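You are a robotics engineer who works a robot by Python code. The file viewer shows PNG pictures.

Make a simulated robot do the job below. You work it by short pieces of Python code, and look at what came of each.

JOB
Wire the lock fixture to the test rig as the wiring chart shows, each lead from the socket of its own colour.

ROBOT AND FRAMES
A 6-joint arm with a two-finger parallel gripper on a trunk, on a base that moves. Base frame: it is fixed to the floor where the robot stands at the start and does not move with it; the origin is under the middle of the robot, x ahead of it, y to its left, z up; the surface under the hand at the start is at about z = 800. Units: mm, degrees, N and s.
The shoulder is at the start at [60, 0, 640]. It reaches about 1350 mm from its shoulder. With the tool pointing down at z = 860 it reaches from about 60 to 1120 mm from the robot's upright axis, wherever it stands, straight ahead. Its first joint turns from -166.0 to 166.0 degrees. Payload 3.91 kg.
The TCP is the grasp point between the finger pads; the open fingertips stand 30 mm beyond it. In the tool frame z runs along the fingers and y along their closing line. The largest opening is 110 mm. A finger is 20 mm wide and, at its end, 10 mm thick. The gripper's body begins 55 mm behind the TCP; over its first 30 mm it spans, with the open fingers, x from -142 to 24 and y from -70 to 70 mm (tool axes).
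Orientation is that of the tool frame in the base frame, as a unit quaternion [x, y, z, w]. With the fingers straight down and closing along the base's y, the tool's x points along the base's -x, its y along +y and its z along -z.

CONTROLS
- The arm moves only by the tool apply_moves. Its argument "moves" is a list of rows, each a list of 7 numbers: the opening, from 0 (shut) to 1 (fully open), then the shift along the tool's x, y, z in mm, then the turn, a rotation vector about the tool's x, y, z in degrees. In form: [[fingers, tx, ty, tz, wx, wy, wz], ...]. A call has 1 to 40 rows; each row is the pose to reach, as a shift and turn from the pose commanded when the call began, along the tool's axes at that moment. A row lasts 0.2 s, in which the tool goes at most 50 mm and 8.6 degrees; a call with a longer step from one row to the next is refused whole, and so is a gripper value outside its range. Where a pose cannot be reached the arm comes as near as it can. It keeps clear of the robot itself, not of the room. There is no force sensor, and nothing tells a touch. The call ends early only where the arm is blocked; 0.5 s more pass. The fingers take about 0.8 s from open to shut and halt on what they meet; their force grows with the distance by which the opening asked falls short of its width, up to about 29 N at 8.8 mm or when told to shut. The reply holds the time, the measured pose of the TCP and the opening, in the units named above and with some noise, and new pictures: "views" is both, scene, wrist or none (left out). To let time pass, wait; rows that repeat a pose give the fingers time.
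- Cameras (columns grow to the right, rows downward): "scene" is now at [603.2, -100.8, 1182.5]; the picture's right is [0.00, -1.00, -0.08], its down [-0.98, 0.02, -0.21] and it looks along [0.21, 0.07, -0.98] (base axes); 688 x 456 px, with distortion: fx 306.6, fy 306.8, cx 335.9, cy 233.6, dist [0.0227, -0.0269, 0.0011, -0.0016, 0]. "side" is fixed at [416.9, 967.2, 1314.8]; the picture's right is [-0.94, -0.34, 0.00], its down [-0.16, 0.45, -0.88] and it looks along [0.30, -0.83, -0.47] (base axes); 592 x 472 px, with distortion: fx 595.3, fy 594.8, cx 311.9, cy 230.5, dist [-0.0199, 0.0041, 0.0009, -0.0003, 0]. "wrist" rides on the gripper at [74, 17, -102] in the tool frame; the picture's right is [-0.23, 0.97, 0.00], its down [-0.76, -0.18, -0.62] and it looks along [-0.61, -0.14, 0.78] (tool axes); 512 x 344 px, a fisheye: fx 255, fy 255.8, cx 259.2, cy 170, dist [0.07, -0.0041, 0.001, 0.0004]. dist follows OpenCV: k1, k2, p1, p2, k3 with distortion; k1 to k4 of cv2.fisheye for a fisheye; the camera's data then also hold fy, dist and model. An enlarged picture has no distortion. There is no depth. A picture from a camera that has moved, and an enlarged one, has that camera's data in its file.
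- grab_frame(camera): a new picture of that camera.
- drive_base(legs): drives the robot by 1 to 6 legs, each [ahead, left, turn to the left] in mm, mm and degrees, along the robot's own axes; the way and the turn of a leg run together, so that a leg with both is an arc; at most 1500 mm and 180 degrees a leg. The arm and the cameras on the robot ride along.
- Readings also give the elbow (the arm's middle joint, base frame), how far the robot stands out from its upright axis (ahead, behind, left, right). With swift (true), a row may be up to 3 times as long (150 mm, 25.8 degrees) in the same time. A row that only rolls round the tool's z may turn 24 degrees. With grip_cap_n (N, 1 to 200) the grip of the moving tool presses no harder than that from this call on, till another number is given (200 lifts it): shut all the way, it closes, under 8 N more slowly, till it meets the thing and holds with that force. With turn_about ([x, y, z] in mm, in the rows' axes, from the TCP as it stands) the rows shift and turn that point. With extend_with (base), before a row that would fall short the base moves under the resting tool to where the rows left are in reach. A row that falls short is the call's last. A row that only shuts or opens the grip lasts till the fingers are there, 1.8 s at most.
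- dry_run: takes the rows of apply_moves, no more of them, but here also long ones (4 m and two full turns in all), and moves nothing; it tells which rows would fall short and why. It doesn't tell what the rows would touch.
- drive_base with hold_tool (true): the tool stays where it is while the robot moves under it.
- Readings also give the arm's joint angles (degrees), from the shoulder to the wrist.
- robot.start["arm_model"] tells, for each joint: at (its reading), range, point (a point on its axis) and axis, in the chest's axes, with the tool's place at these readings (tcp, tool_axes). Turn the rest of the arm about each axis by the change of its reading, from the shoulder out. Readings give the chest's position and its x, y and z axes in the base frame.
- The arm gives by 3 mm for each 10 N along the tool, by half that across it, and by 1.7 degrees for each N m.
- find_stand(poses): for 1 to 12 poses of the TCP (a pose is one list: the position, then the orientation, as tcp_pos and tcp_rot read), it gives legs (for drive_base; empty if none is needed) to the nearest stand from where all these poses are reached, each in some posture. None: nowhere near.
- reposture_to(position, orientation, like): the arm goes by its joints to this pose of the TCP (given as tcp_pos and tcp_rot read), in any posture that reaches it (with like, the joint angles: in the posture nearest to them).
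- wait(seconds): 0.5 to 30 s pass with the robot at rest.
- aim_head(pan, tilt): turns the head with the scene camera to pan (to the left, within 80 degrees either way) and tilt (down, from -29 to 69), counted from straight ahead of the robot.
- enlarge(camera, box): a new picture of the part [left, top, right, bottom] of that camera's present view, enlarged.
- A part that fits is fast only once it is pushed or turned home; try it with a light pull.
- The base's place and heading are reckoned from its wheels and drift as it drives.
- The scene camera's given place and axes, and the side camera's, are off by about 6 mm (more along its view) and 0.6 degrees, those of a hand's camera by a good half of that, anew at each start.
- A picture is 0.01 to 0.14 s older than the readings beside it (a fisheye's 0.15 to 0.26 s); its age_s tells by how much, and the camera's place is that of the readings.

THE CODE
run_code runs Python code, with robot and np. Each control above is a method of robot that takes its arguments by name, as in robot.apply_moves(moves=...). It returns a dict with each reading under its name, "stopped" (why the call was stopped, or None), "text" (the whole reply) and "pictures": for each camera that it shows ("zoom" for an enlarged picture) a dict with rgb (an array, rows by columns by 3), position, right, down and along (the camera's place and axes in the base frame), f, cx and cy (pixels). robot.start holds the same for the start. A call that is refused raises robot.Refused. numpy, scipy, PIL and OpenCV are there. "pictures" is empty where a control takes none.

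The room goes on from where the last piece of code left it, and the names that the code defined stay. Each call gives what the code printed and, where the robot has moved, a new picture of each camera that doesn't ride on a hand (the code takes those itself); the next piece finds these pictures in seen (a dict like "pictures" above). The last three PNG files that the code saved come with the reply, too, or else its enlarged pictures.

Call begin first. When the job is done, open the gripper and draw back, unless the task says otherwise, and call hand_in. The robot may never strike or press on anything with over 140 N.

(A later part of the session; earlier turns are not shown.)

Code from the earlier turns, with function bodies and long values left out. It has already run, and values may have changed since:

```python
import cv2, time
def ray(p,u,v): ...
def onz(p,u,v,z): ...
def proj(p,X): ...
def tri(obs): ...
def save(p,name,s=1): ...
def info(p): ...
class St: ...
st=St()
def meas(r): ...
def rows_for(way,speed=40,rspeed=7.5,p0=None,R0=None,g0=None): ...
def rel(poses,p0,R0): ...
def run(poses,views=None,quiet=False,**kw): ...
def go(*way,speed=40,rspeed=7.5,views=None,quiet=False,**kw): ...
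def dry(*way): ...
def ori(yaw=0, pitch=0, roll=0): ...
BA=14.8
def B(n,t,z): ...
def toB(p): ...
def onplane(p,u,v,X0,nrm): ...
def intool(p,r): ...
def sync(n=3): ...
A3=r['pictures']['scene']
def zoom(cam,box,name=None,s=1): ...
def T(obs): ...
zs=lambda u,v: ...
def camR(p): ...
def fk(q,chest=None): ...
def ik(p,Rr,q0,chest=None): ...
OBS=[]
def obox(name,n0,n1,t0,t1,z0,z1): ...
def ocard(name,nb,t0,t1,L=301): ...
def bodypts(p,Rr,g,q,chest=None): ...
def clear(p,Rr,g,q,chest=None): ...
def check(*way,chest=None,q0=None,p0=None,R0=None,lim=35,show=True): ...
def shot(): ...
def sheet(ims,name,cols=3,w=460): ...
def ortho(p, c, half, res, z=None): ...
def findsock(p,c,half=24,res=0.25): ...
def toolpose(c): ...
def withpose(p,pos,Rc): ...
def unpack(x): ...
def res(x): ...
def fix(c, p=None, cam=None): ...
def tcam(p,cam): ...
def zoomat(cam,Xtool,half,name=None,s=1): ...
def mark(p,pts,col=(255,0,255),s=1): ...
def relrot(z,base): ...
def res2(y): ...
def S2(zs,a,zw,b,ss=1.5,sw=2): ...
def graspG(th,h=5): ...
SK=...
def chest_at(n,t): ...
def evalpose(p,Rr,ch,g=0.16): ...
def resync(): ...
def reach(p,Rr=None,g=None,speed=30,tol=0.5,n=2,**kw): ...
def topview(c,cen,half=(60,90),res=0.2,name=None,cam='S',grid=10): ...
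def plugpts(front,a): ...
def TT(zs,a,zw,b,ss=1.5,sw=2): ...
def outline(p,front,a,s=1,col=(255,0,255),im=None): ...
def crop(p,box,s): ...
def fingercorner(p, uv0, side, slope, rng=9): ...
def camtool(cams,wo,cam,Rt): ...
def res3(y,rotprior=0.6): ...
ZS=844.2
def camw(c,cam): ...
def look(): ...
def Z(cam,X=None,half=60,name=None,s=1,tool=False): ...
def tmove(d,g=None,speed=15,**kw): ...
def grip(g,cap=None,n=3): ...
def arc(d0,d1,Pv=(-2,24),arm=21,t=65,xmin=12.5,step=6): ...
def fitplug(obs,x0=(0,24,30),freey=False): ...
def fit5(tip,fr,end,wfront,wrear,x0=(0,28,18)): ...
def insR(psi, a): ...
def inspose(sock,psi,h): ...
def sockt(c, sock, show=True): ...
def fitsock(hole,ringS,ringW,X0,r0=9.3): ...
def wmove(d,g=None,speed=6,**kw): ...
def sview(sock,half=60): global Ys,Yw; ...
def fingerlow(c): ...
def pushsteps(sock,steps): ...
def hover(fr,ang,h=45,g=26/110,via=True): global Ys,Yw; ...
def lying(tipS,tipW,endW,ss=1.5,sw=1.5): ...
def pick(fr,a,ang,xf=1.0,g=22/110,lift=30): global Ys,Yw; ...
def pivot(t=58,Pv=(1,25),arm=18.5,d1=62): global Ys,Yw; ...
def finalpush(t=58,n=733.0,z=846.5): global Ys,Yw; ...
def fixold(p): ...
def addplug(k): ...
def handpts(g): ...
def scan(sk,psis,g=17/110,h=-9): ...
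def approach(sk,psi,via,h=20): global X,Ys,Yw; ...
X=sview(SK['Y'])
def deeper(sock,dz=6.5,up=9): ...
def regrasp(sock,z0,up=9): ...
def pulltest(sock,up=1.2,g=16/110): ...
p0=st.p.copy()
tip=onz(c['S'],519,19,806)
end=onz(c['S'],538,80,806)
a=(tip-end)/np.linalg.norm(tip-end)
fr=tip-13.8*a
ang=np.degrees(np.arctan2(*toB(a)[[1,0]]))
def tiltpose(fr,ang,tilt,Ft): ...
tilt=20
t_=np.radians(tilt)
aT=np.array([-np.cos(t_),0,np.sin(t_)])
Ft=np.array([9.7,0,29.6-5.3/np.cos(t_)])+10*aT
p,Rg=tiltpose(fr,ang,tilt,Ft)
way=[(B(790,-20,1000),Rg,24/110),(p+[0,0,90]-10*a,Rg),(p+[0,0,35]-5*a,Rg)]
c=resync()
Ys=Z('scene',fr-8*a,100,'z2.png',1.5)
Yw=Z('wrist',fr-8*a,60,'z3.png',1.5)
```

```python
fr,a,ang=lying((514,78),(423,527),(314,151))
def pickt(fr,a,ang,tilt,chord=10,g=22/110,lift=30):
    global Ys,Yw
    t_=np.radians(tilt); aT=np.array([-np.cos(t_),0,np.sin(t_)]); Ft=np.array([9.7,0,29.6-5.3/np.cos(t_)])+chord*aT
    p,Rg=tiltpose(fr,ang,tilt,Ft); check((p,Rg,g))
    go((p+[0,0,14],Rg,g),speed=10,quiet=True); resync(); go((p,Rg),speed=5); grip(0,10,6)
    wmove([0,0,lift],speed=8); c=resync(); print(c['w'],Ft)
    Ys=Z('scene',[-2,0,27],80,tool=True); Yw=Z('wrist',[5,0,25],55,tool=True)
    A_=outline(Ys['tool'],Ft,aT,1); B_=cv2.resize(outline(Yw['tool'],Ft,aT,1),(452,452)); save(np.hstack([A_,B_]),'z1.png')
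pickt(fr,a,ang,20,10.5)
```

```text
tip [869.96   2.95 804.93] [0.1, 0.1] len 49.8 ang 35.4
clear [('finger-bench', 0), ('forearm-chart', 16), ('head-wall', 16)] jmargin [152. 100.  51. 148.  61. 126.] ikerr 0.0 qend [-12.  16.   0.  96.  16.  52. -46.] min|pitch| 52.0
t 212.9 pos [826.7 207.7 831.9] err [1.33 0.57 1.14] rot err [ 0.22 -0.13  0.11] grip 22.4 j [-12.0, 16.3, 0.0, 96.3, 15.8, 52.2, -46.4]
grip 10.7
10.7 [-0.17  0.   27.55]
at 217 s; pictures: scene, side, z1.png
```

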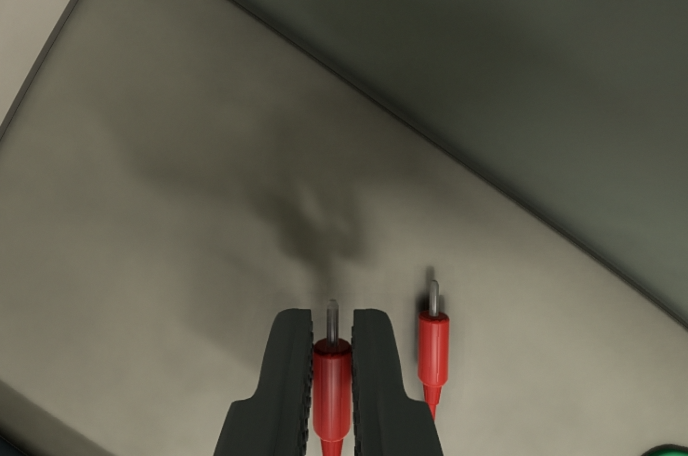

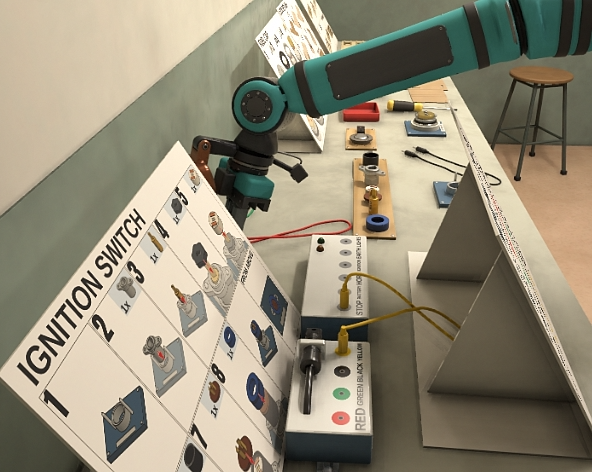

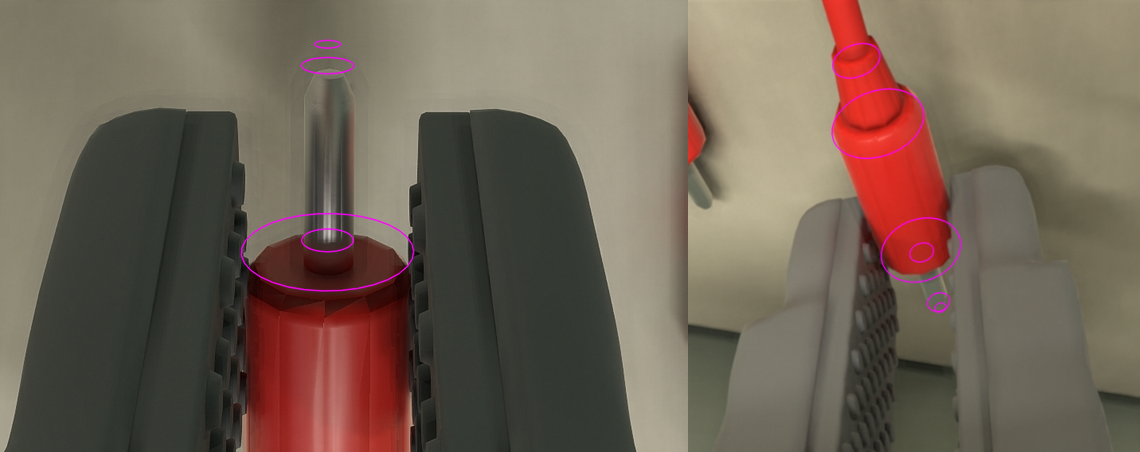

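```python
F,a_=fitplug([(Ys['tool'],14,329,74),(Ys['tool'],0,329,263),(Yw['tool'],-36,(854-688)*512/452,46*512/452),(Yw['tool'],-0.9,(918-688)*512/452,275*512/452,5.9)],(1,27,72))
def pivot(t=58,Pv=(1,25),arm=18.5,d0=0,d1=62):
    w0=arc(d0,d0,Pv,arm,t)[0]
    go((w0[0]+[0,0,10],w0[1]),speed=12,quiet=True); resync()
    go(*arc(d0,d1,Pv,arm,t,xmin=13),speed=4,grip_cap_n=5,quiet=True); c=look(); print('arc end',toB(c['tp']),'cmd',toB(st.p))
    z=zoom('side',[265,205,345,285]); st.pv=[z['rgb']]
    go((st.p+B(4,0,0),None),speed=4,quiet=True); resync()
way=[(st.p+[0,0,50]-10*a,None),(B(790,35,945),ori(BA+15,10)),(B(745,58,915),ori(BA))]
check(*way); go(*way,speed=15,rspeed=5); resync()
pivot(Pv=(3.5,25.5),arm=18,d0=14,d1=66)
Ys=Z('scene',[-2,0,25],90,'z2.png',1.5,tool=True); Yw=Z('wrist',[5,0,15],45,'z3.png',1.5,tool=True); save(st.pv[0],'z1.png')
```

```text
front [ 1.14 -0.06 26.47] theta 71.9 ay -0.007 res 0.15
clear [('head-wall', 17)] jmargin [143.  94.  52. 149.  40. 127.] ikerr 0.0 qend [-21.  10.   0.  95.  -0.  75.   6.] min|pitch| 56.0
t 220.3 pos [704.8 245.4 916.3] err [-0.67 -0.98  1.3 ] rot err [0.2  0.26 0.26] grip 10.7 j [-20.7, 9.7, 0.0, 94.9, 0.3, 75.4, 5.6]
arc end [741.03  58.62 857.53] cmd [738.8  58.  855.7]
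at 228 s; pictures: scene, side, z2.png, z3.png, z1.png
```

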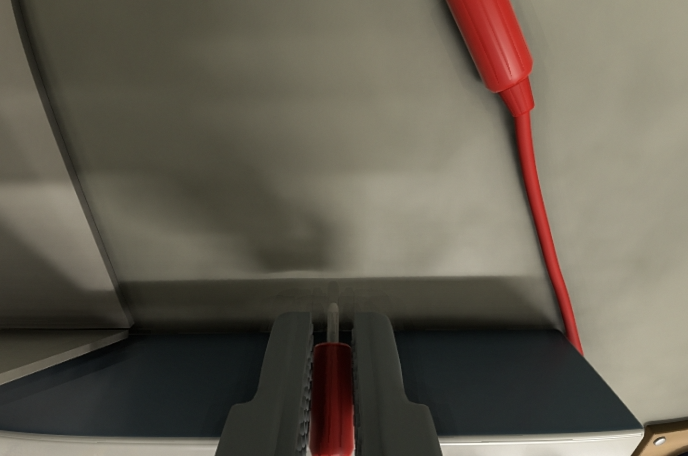

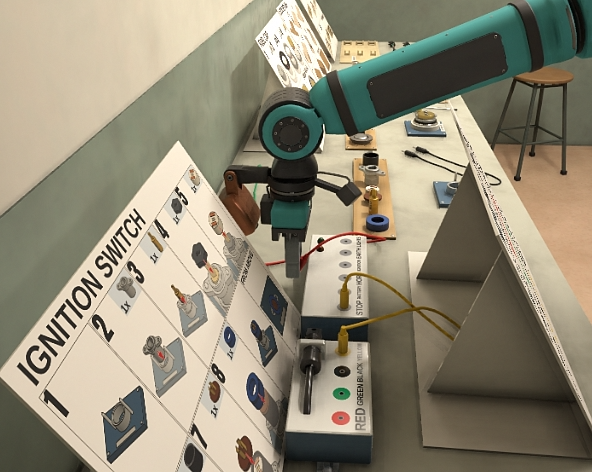

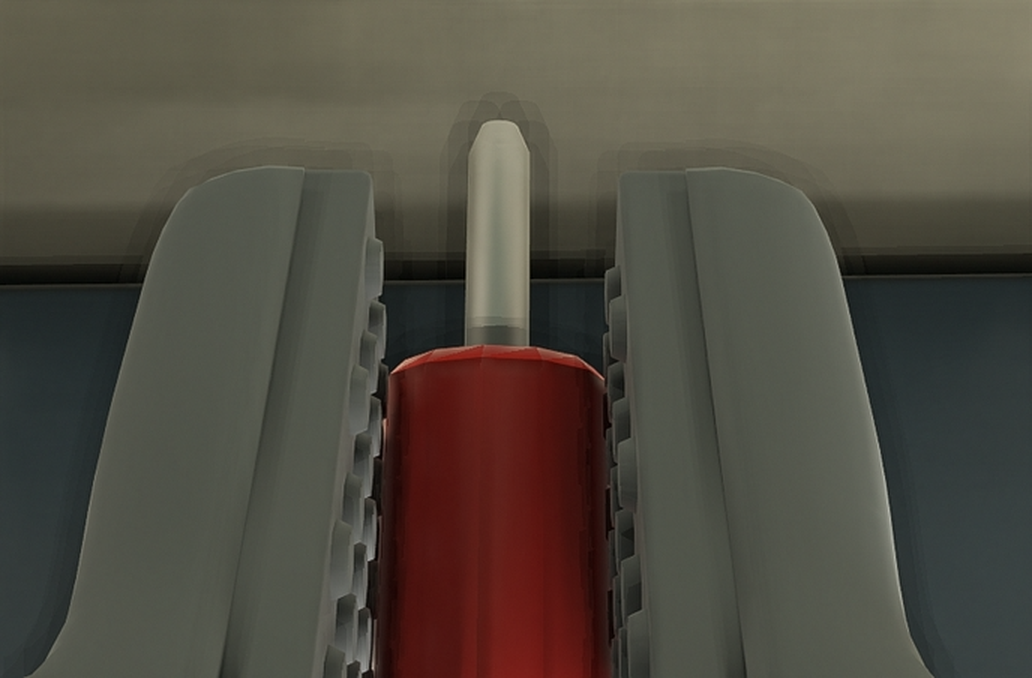

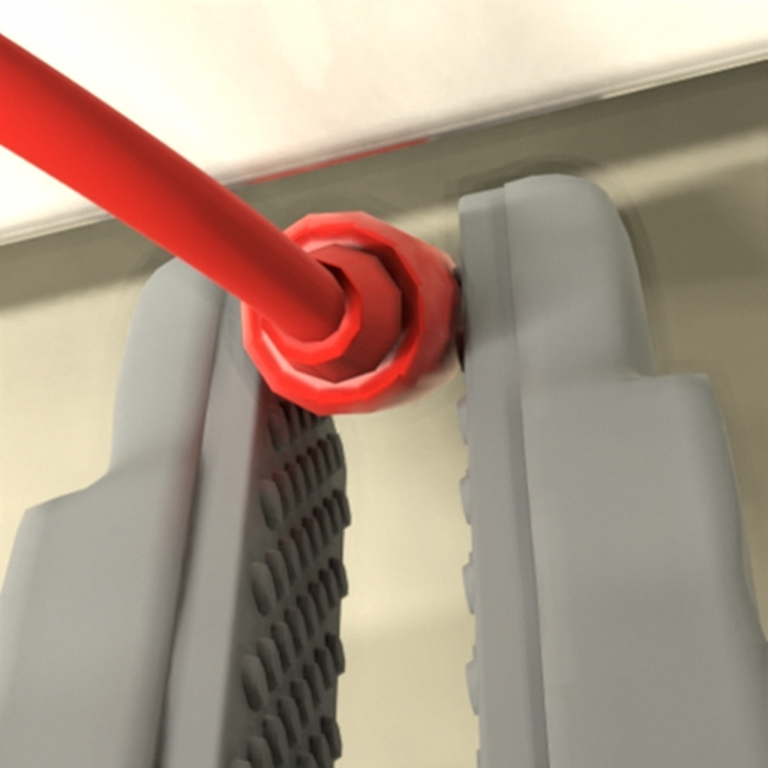

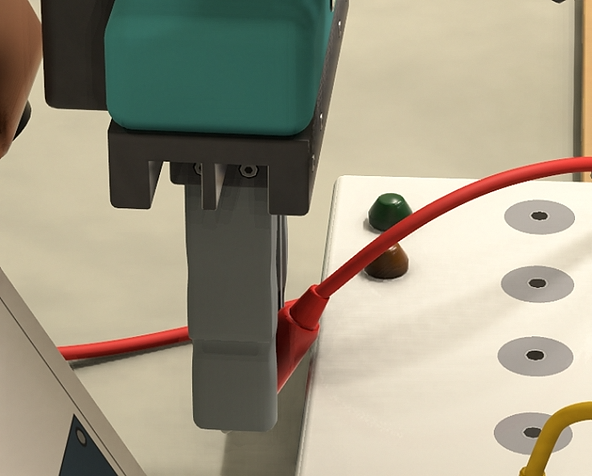

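```python
def finalpush(t=58,n=733.0,z=846.5,n0=745):
    global Ys,Yw
    go((B(n0,t,st.p[2]),ori(BA)),(B(n0,t,z+1),ori(BA)),speed=5,quiet=True); resync()
    go((B(n,t,z),ori(BA)),speed=2,quiet=True,grip_cap_n=5); c=look(); print('push end',toB(c['tp']))
    go((st.p+B(7,0,0),None),speed=4,grip_cap_n=20,quiet=True); go((st.p+[0,0,70],None),speed=15,quiet=True); c=resync(); print(c['w'])
    Ys=Z('scene',[-2,0,25],90,'z2.png',1.5,tool=True); Yw=Z('wrist',[5,0,15],45,'z3.png',1.5,tool=True)
finalpush()
```

```text
push end [733.5   58.62 847.05]
11.0
at 235 s; pictures: scene, side, z2.png, z3.png
```

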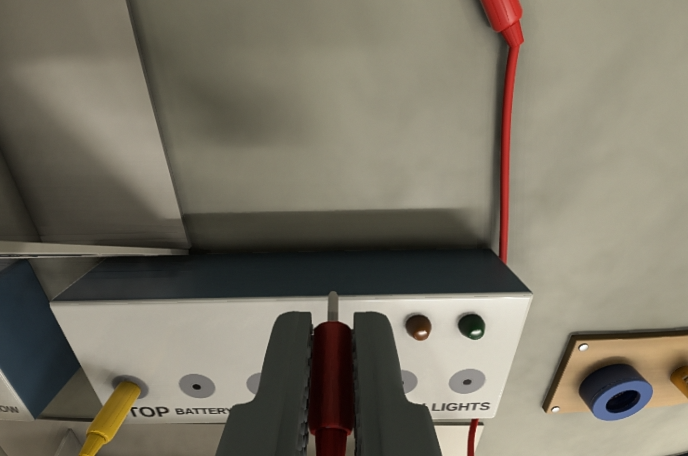

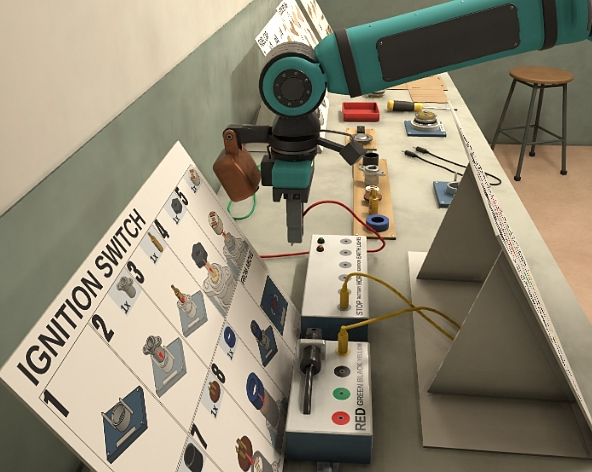

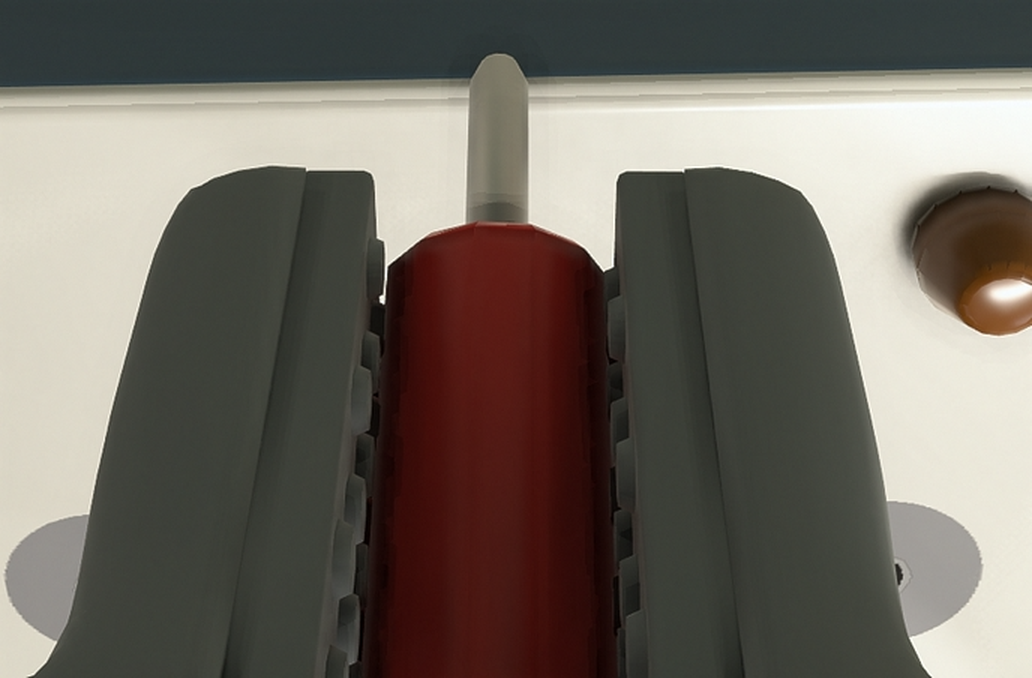

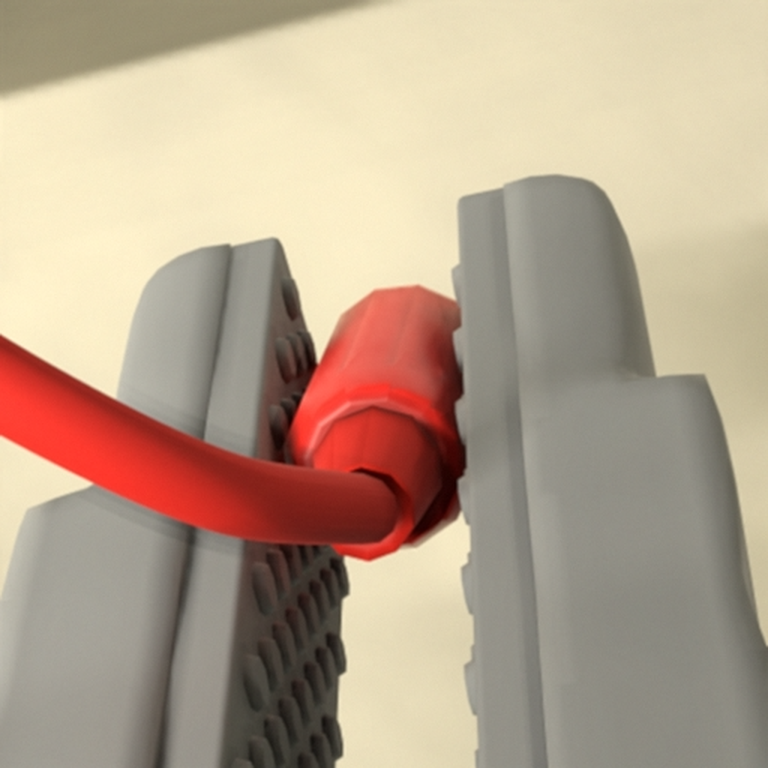

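```python
F,a_=fit5((499,53),(498,222),(364,513),(410,286),None)
scan('BATTERY',(-75,-60,-50,-40,40,50,60,70))
```

```text
front [-2.21 -0.13 30.13] theta 17.1 ay -0.004 res 0.10
-75 [('finger-plugSTOP', 17), ('forearm-chart', 24)]
-60 [('finger-plugSTOP', 12), ('forearm-chart', 29)]
-50 [('finger-plugSTOP', 10)]
-40 [('finger-plugSTOP', 9)]
40 [('finger-plugSTOP', 0), ('head-igncard', 12)]
50 [('finger-plugSTOP', 1), ('head-igncard', 24)]
60 [('finger-plugSTOP', 6), ('forearm-chart', 30)]
70 [('finger-plugSTOP', 10), ('forearm-chart', 27), ('head-plugY', 28), ('head-key', 30)]
at 235 s; pictures: z1.png
```

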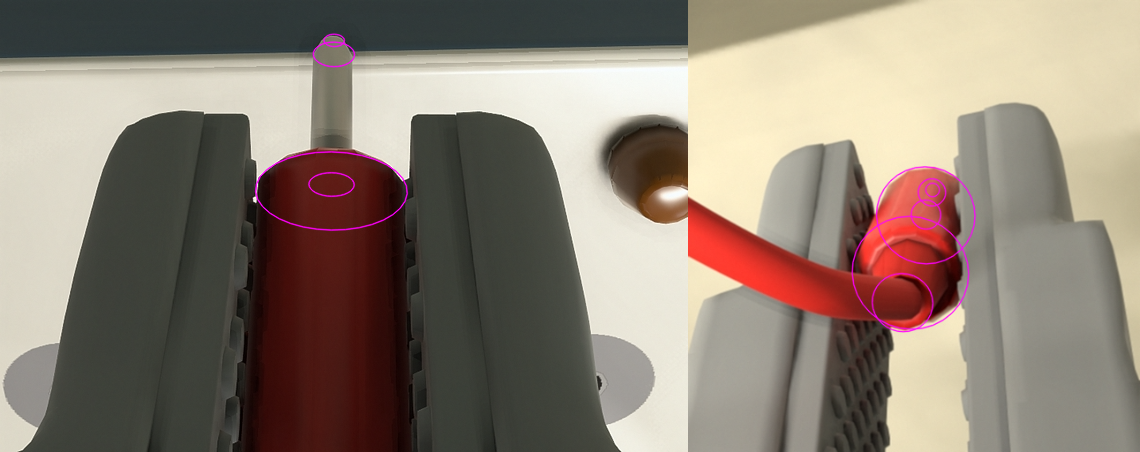

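```python
approach('BATTERY',-38,[(B(720,70,970),ori(BA-10))])
```

```text
clear [('finger-plugSTOP', 11), ('finger-rig', 32)] jmargin [140.  91.  48. 151.  25. 126.] ikerr 0.0 qend [-24.   8.   0.  99.  13.  85.  45.] min|pitch| 77.0
at [669.28 127.11 907.57] err [-0.29 -0.26 -0.07] grip 11.0
at 242 s; pictures: scene, side, z2.png, z3.png
```

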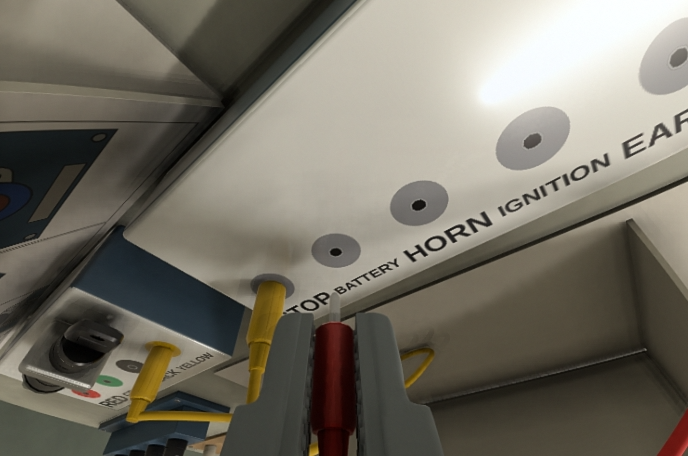

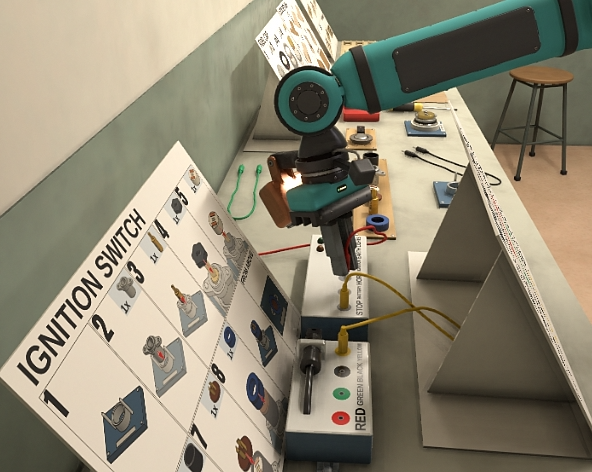

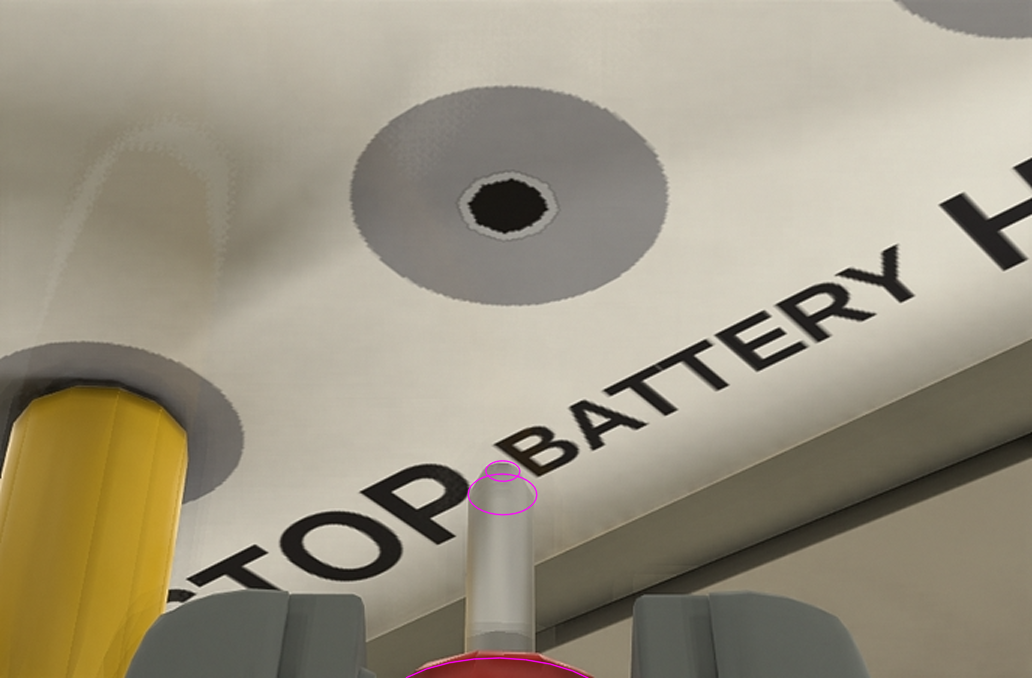

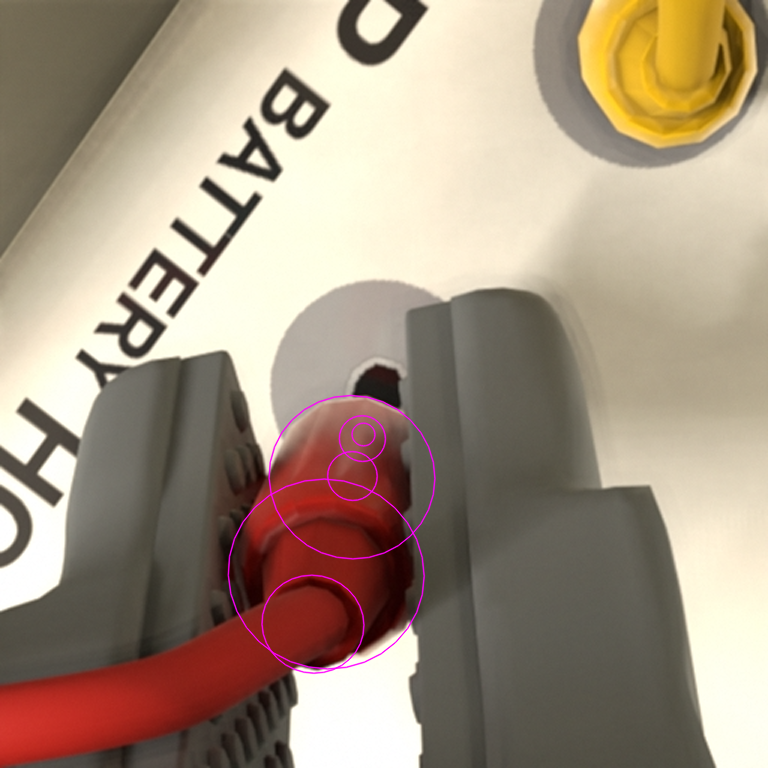

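```python
d=fitsock((508,205),[(350,195),(668,200),(510,86),(510,305)],[(271,385),(300,314),(377,280),(430,295)],X,9.35)
wmove(d+[0,0,2]); X=sview(SK['BATTERY'])
```

```text
socket [664.21 131.26 844.98] r 9.44 res [ 0.3  0.1 -1.3  0.6  0.7 -0.1  1.2  1.1 -0.6 -1.8 -0.8  0.7  0.5] 
tip->socket (bench) [  0.27  -0.23 -19.17]
tip (nominal grasp) [664.41 130.31 846.55] grip 11.0
at 243 s; pictures: scene, side, z2.png, z3.png
```

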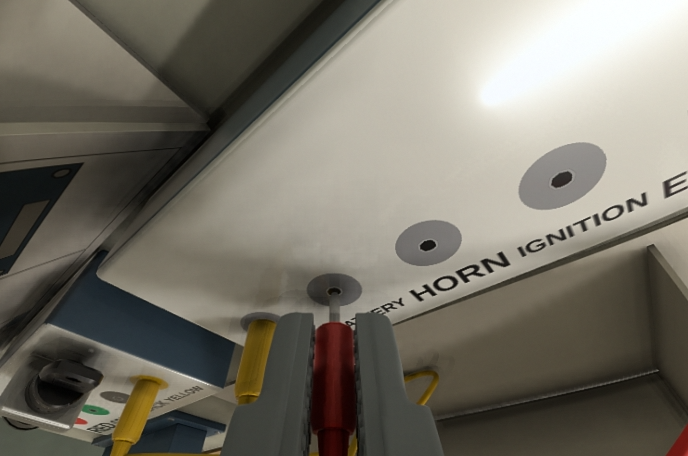

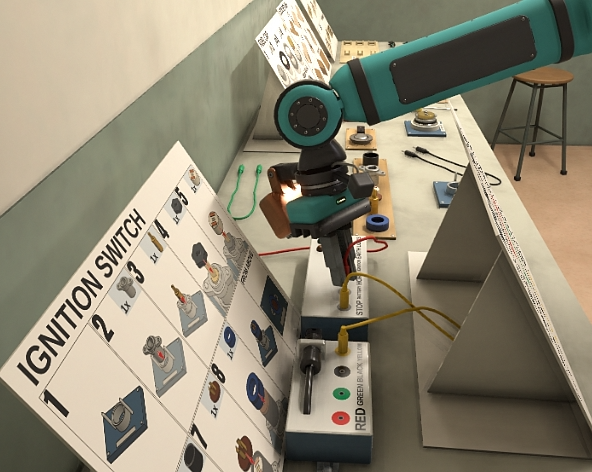

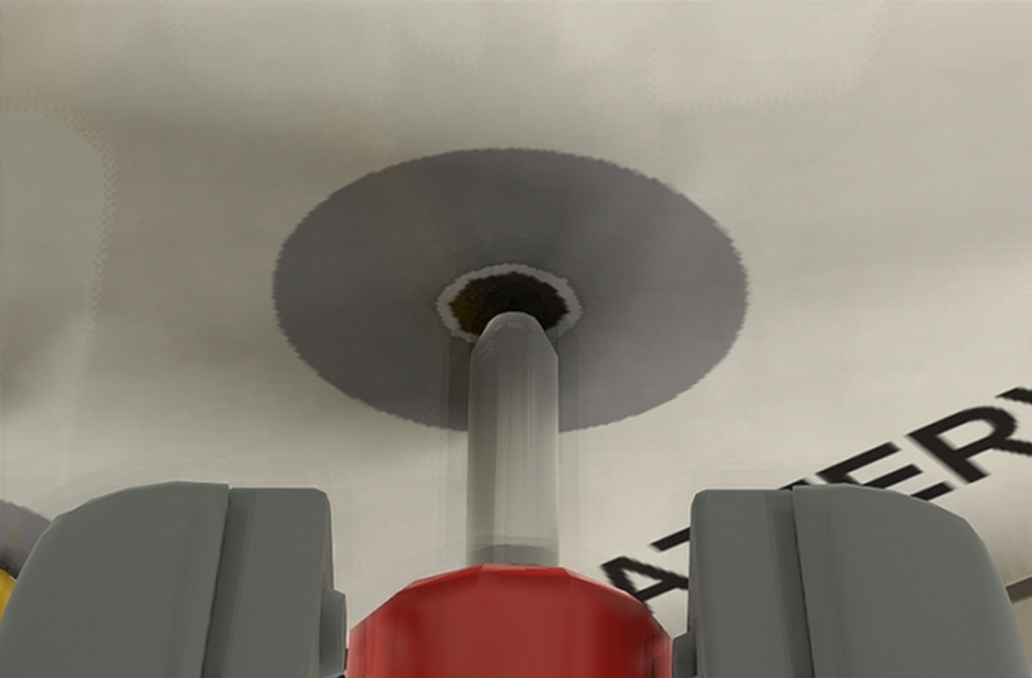

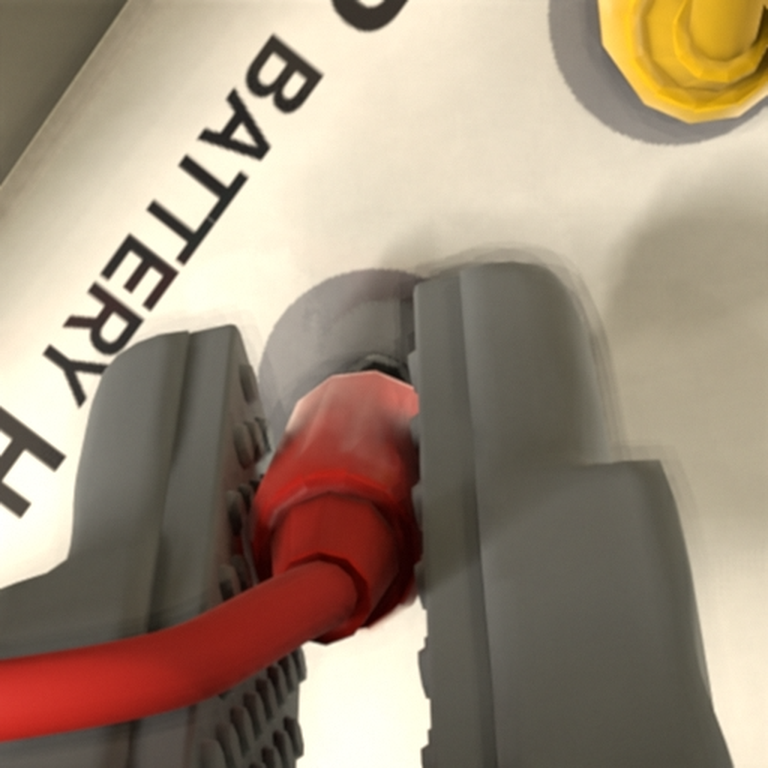

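```python
d=fitsock((508,306),[(273,288),(748,295),(510,148)],[(259,385),(292,305),(378,268),(415,274)],X,9.4)
wmove(d*[1,1,0]+[0,0,-0.5],speed=2); wmove([0,0,-5],speed=1.5); X=sview(SK['BATTERY']); print('cmd-true',toB(st.p-st.c['tp']),'finger gap',fingerlow(st.c))
```

```text
socket [663.89 131.2  844.95] r 9.50 res [ 0.3  0.  -1.1  0.7  0.8 -0.8  1.2  1.4 -2.1 -1.2  0.6  1.1] 
tip->socket (bench) [-0.52  0.88 -1.59]
tip (nominal grasp) [663.53 131.67 841.32] grip 11.0
cmd-true [0.3  0.44 0.13] finger gap 8.725888586698739
at 246 s; pictures: scene, side, z2.png, z3.png
```

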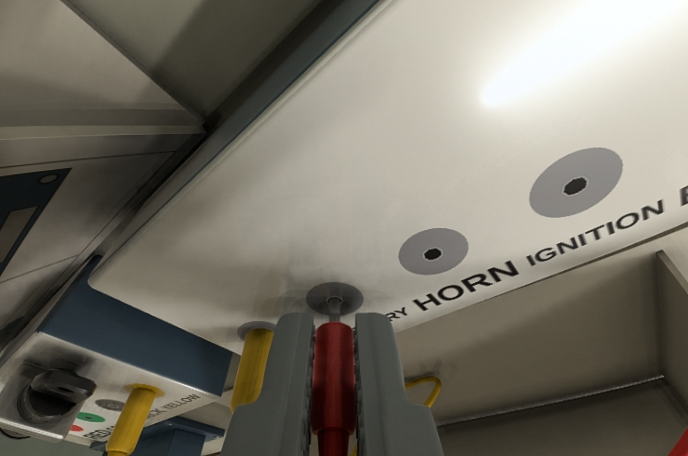

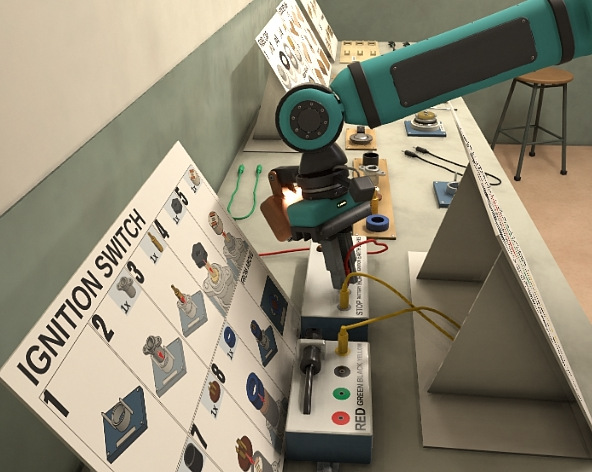

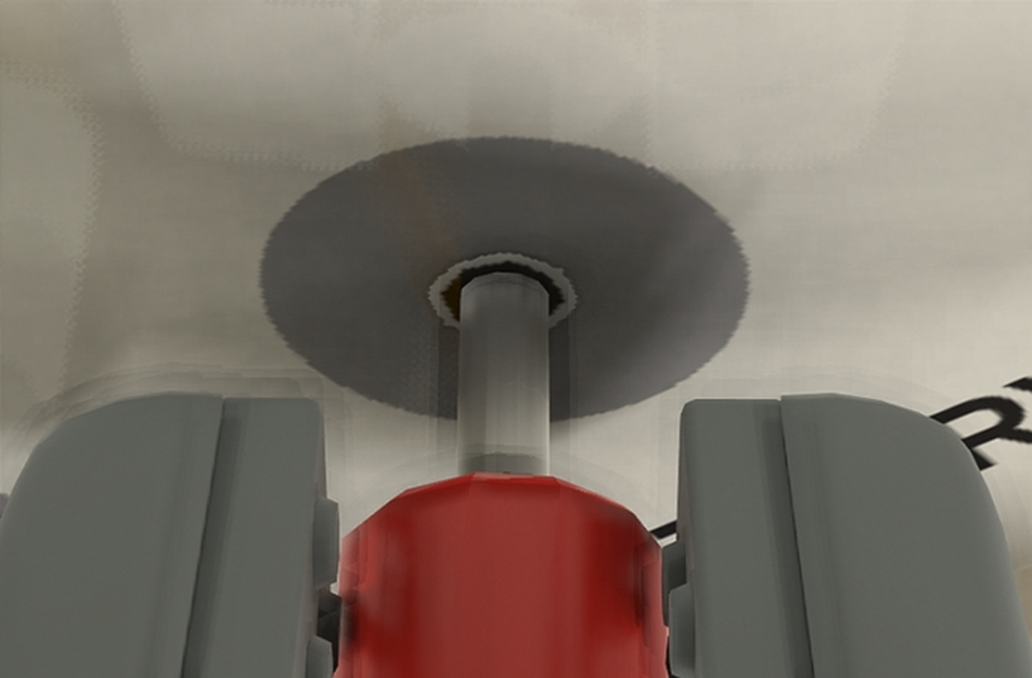

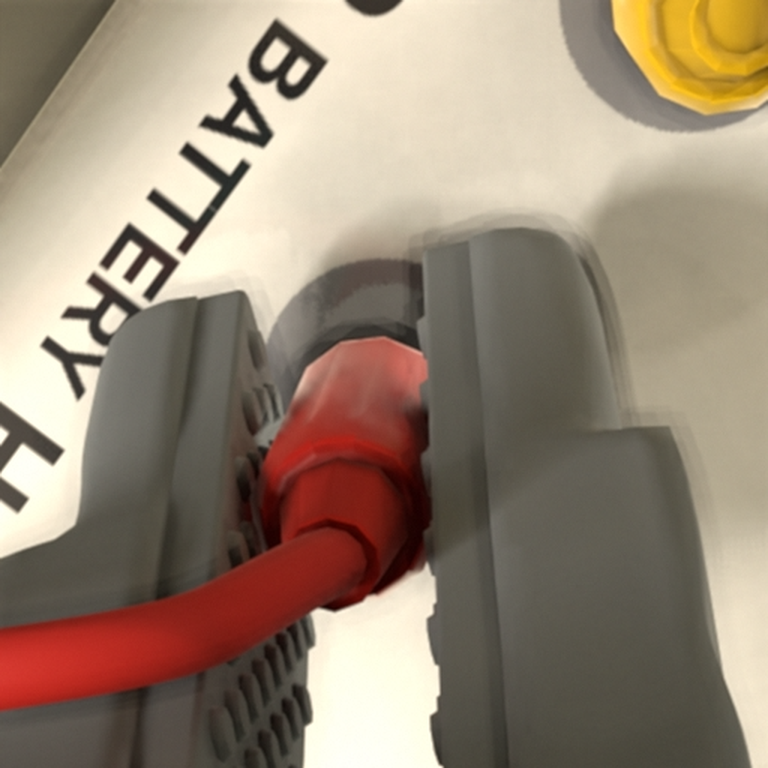

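```python
z0=deeper(SK['BATTERY'],6.5)
wmove([0,0,1.5],speed=2); regrasp(SK['BATTERY'],z0,7.5)
pushsteps(SK['BATTERY'],[5,3,2,1.5])
```

```text
cmd-true [ 0.2   0.91 -1.64] finger gap 4.0
grip 15.8
grip 10.7
cmd-true [-0.51 -0.1  -0.32] finger gap 11.8
step 5 cmd-true [-0.07  0.46 -3.48] finger gap 9.9 10.7
step 3 cmd-true [-0.06 -0.06 -3.61] finger gap 7.0 10.7
step 2 cmd-true [ 0.12  0.48 -3.84] finger gap 5.3 10.6
step 1.5 cmd-true [ 0.18  0.58 -5.07] finger gap 5.0 10.6
at 258 s; pictures: scene, side, z2.png, z1.png
```

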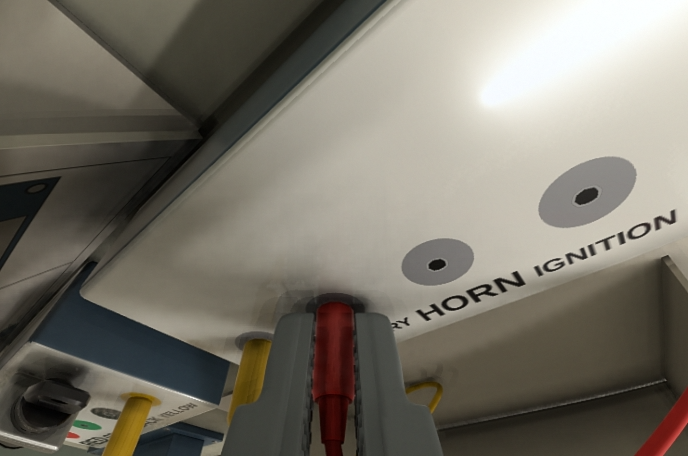

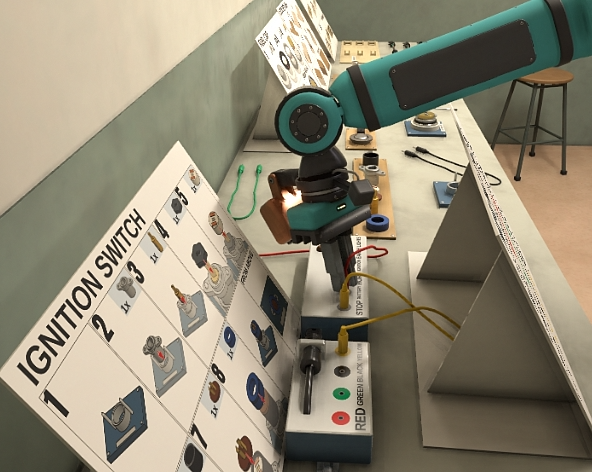

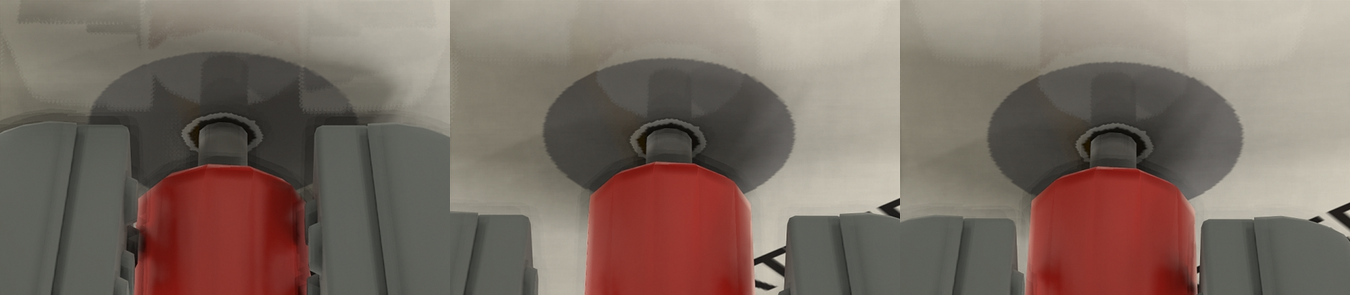

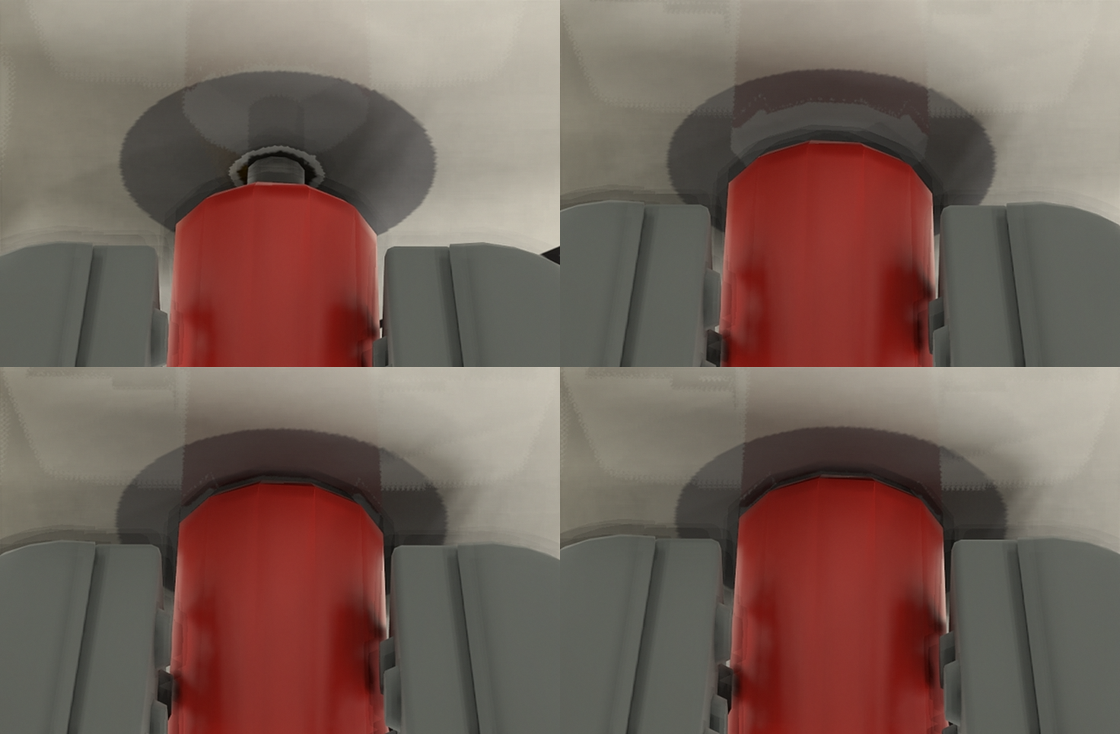

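```python
wmove([0,0,-1.5],speed=1.5); pulltest(SK['BATTERY'],g=18/110); addplug('BATTERY')
p0=st.p.copy()
way=[(p0+st.R.apply([0,0,-25]),None,None,6),(p0+st.R.apply([-8,0,-60])+[0,0,20],None,None,10),(B(740,20,1000),ori(BA,15))]
check(*way); go(*way,speed=15,rspeed=5); c=resync(); topview(c,(730,0,806),(150,220),0.45,'z2.png',grid=20)
```

```text
pull: cmd-true [0.35 0.05 1.44] finger gap 5.2 -> 5.0
grip 17.7
clear [('finger-plugBATTERY', 0), ('finger-plugSTOP', 9), ('finger-rig', 11)] jmargin [140.  87.  46. 151.  25. 128.] ikerr 0.0 qend [-18.   3.   0.  95.  -1.  67.   3.] min|pitch| 67.0
t 267.9 pos [ 712.4  208.5 1000.3] err [2.06 0.13 0.3 ] rot err [-0.31 -0.22  0.11] grip 17.7 j [-18.1, 3.0, 0.0, 94.7, -1.3, 67.0, 3.6]
at 268 s; pictures: scene, side, z1.png, z2.png
```

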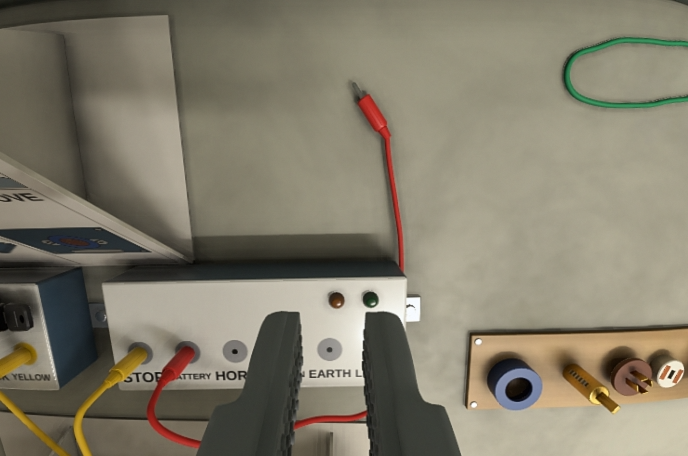

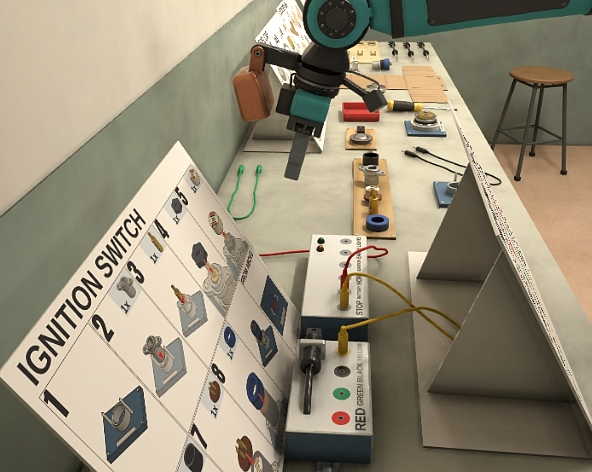

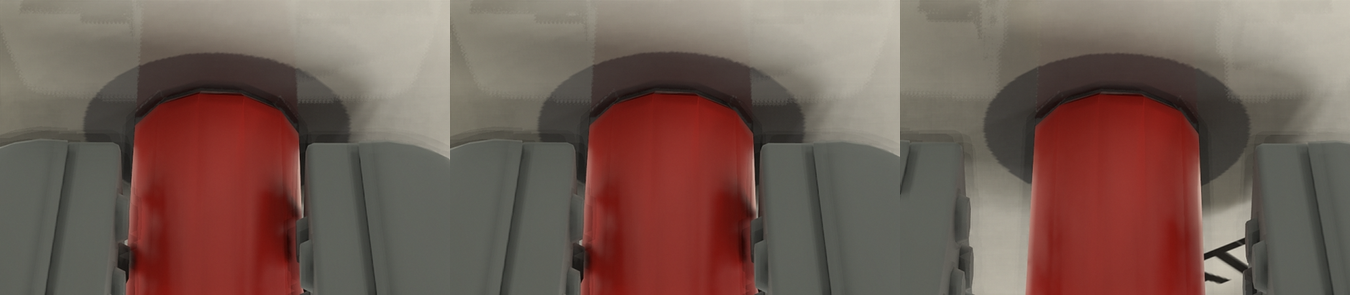

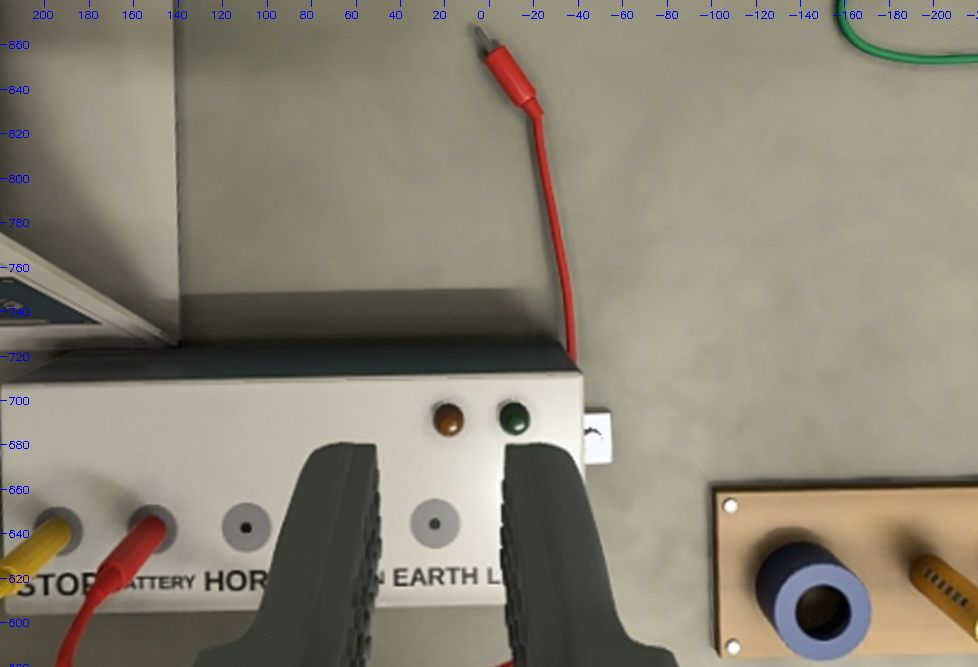

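```python
def hovert(fr,ang,tilt,via=()):
    global Ys,Yw
    a=B(np.cos(np.radians(ang)),np.sin(np.radians(ang)),0)
    t_=np.radians(tilt); aT=np.array([-np.cos(t_),0,np.sin(t_)]); Ft=np.array([9.7,0,29.6-5.3/np.cos(t_)])+10*aT
    p,Rg=tiltpose(fr,ang,tilt,Ft)
    way=list(via)+[(p+[0,0,100]-10*a,Rg,24/110),(p+[0,0,35]-5*a,Rg)]
    w,_=check(*way); assert min([d for k,d in w.items()]+[99])>8
    go(*way,speed=20,quiet=True); c=resync()
    Ys=Z('scene',fr-8*a,100,'z2.png',1.5); Yw=Z('wrist',fr-8*a,60,'z3.png',1.5)
hovert(B(856,-2,805.5),35,20)
```

```text
clear [('head-wall', 22), ('forearm-chart', 32)] jmargin [147.  88.  52. 149.  50. 127.] ikerr 0.0 qend [-12.  15.   0.  95.  15.  55. -45.] min|pitch| 55.0
at 272 s; pictures: scene, side, z2.png, z3.png
```

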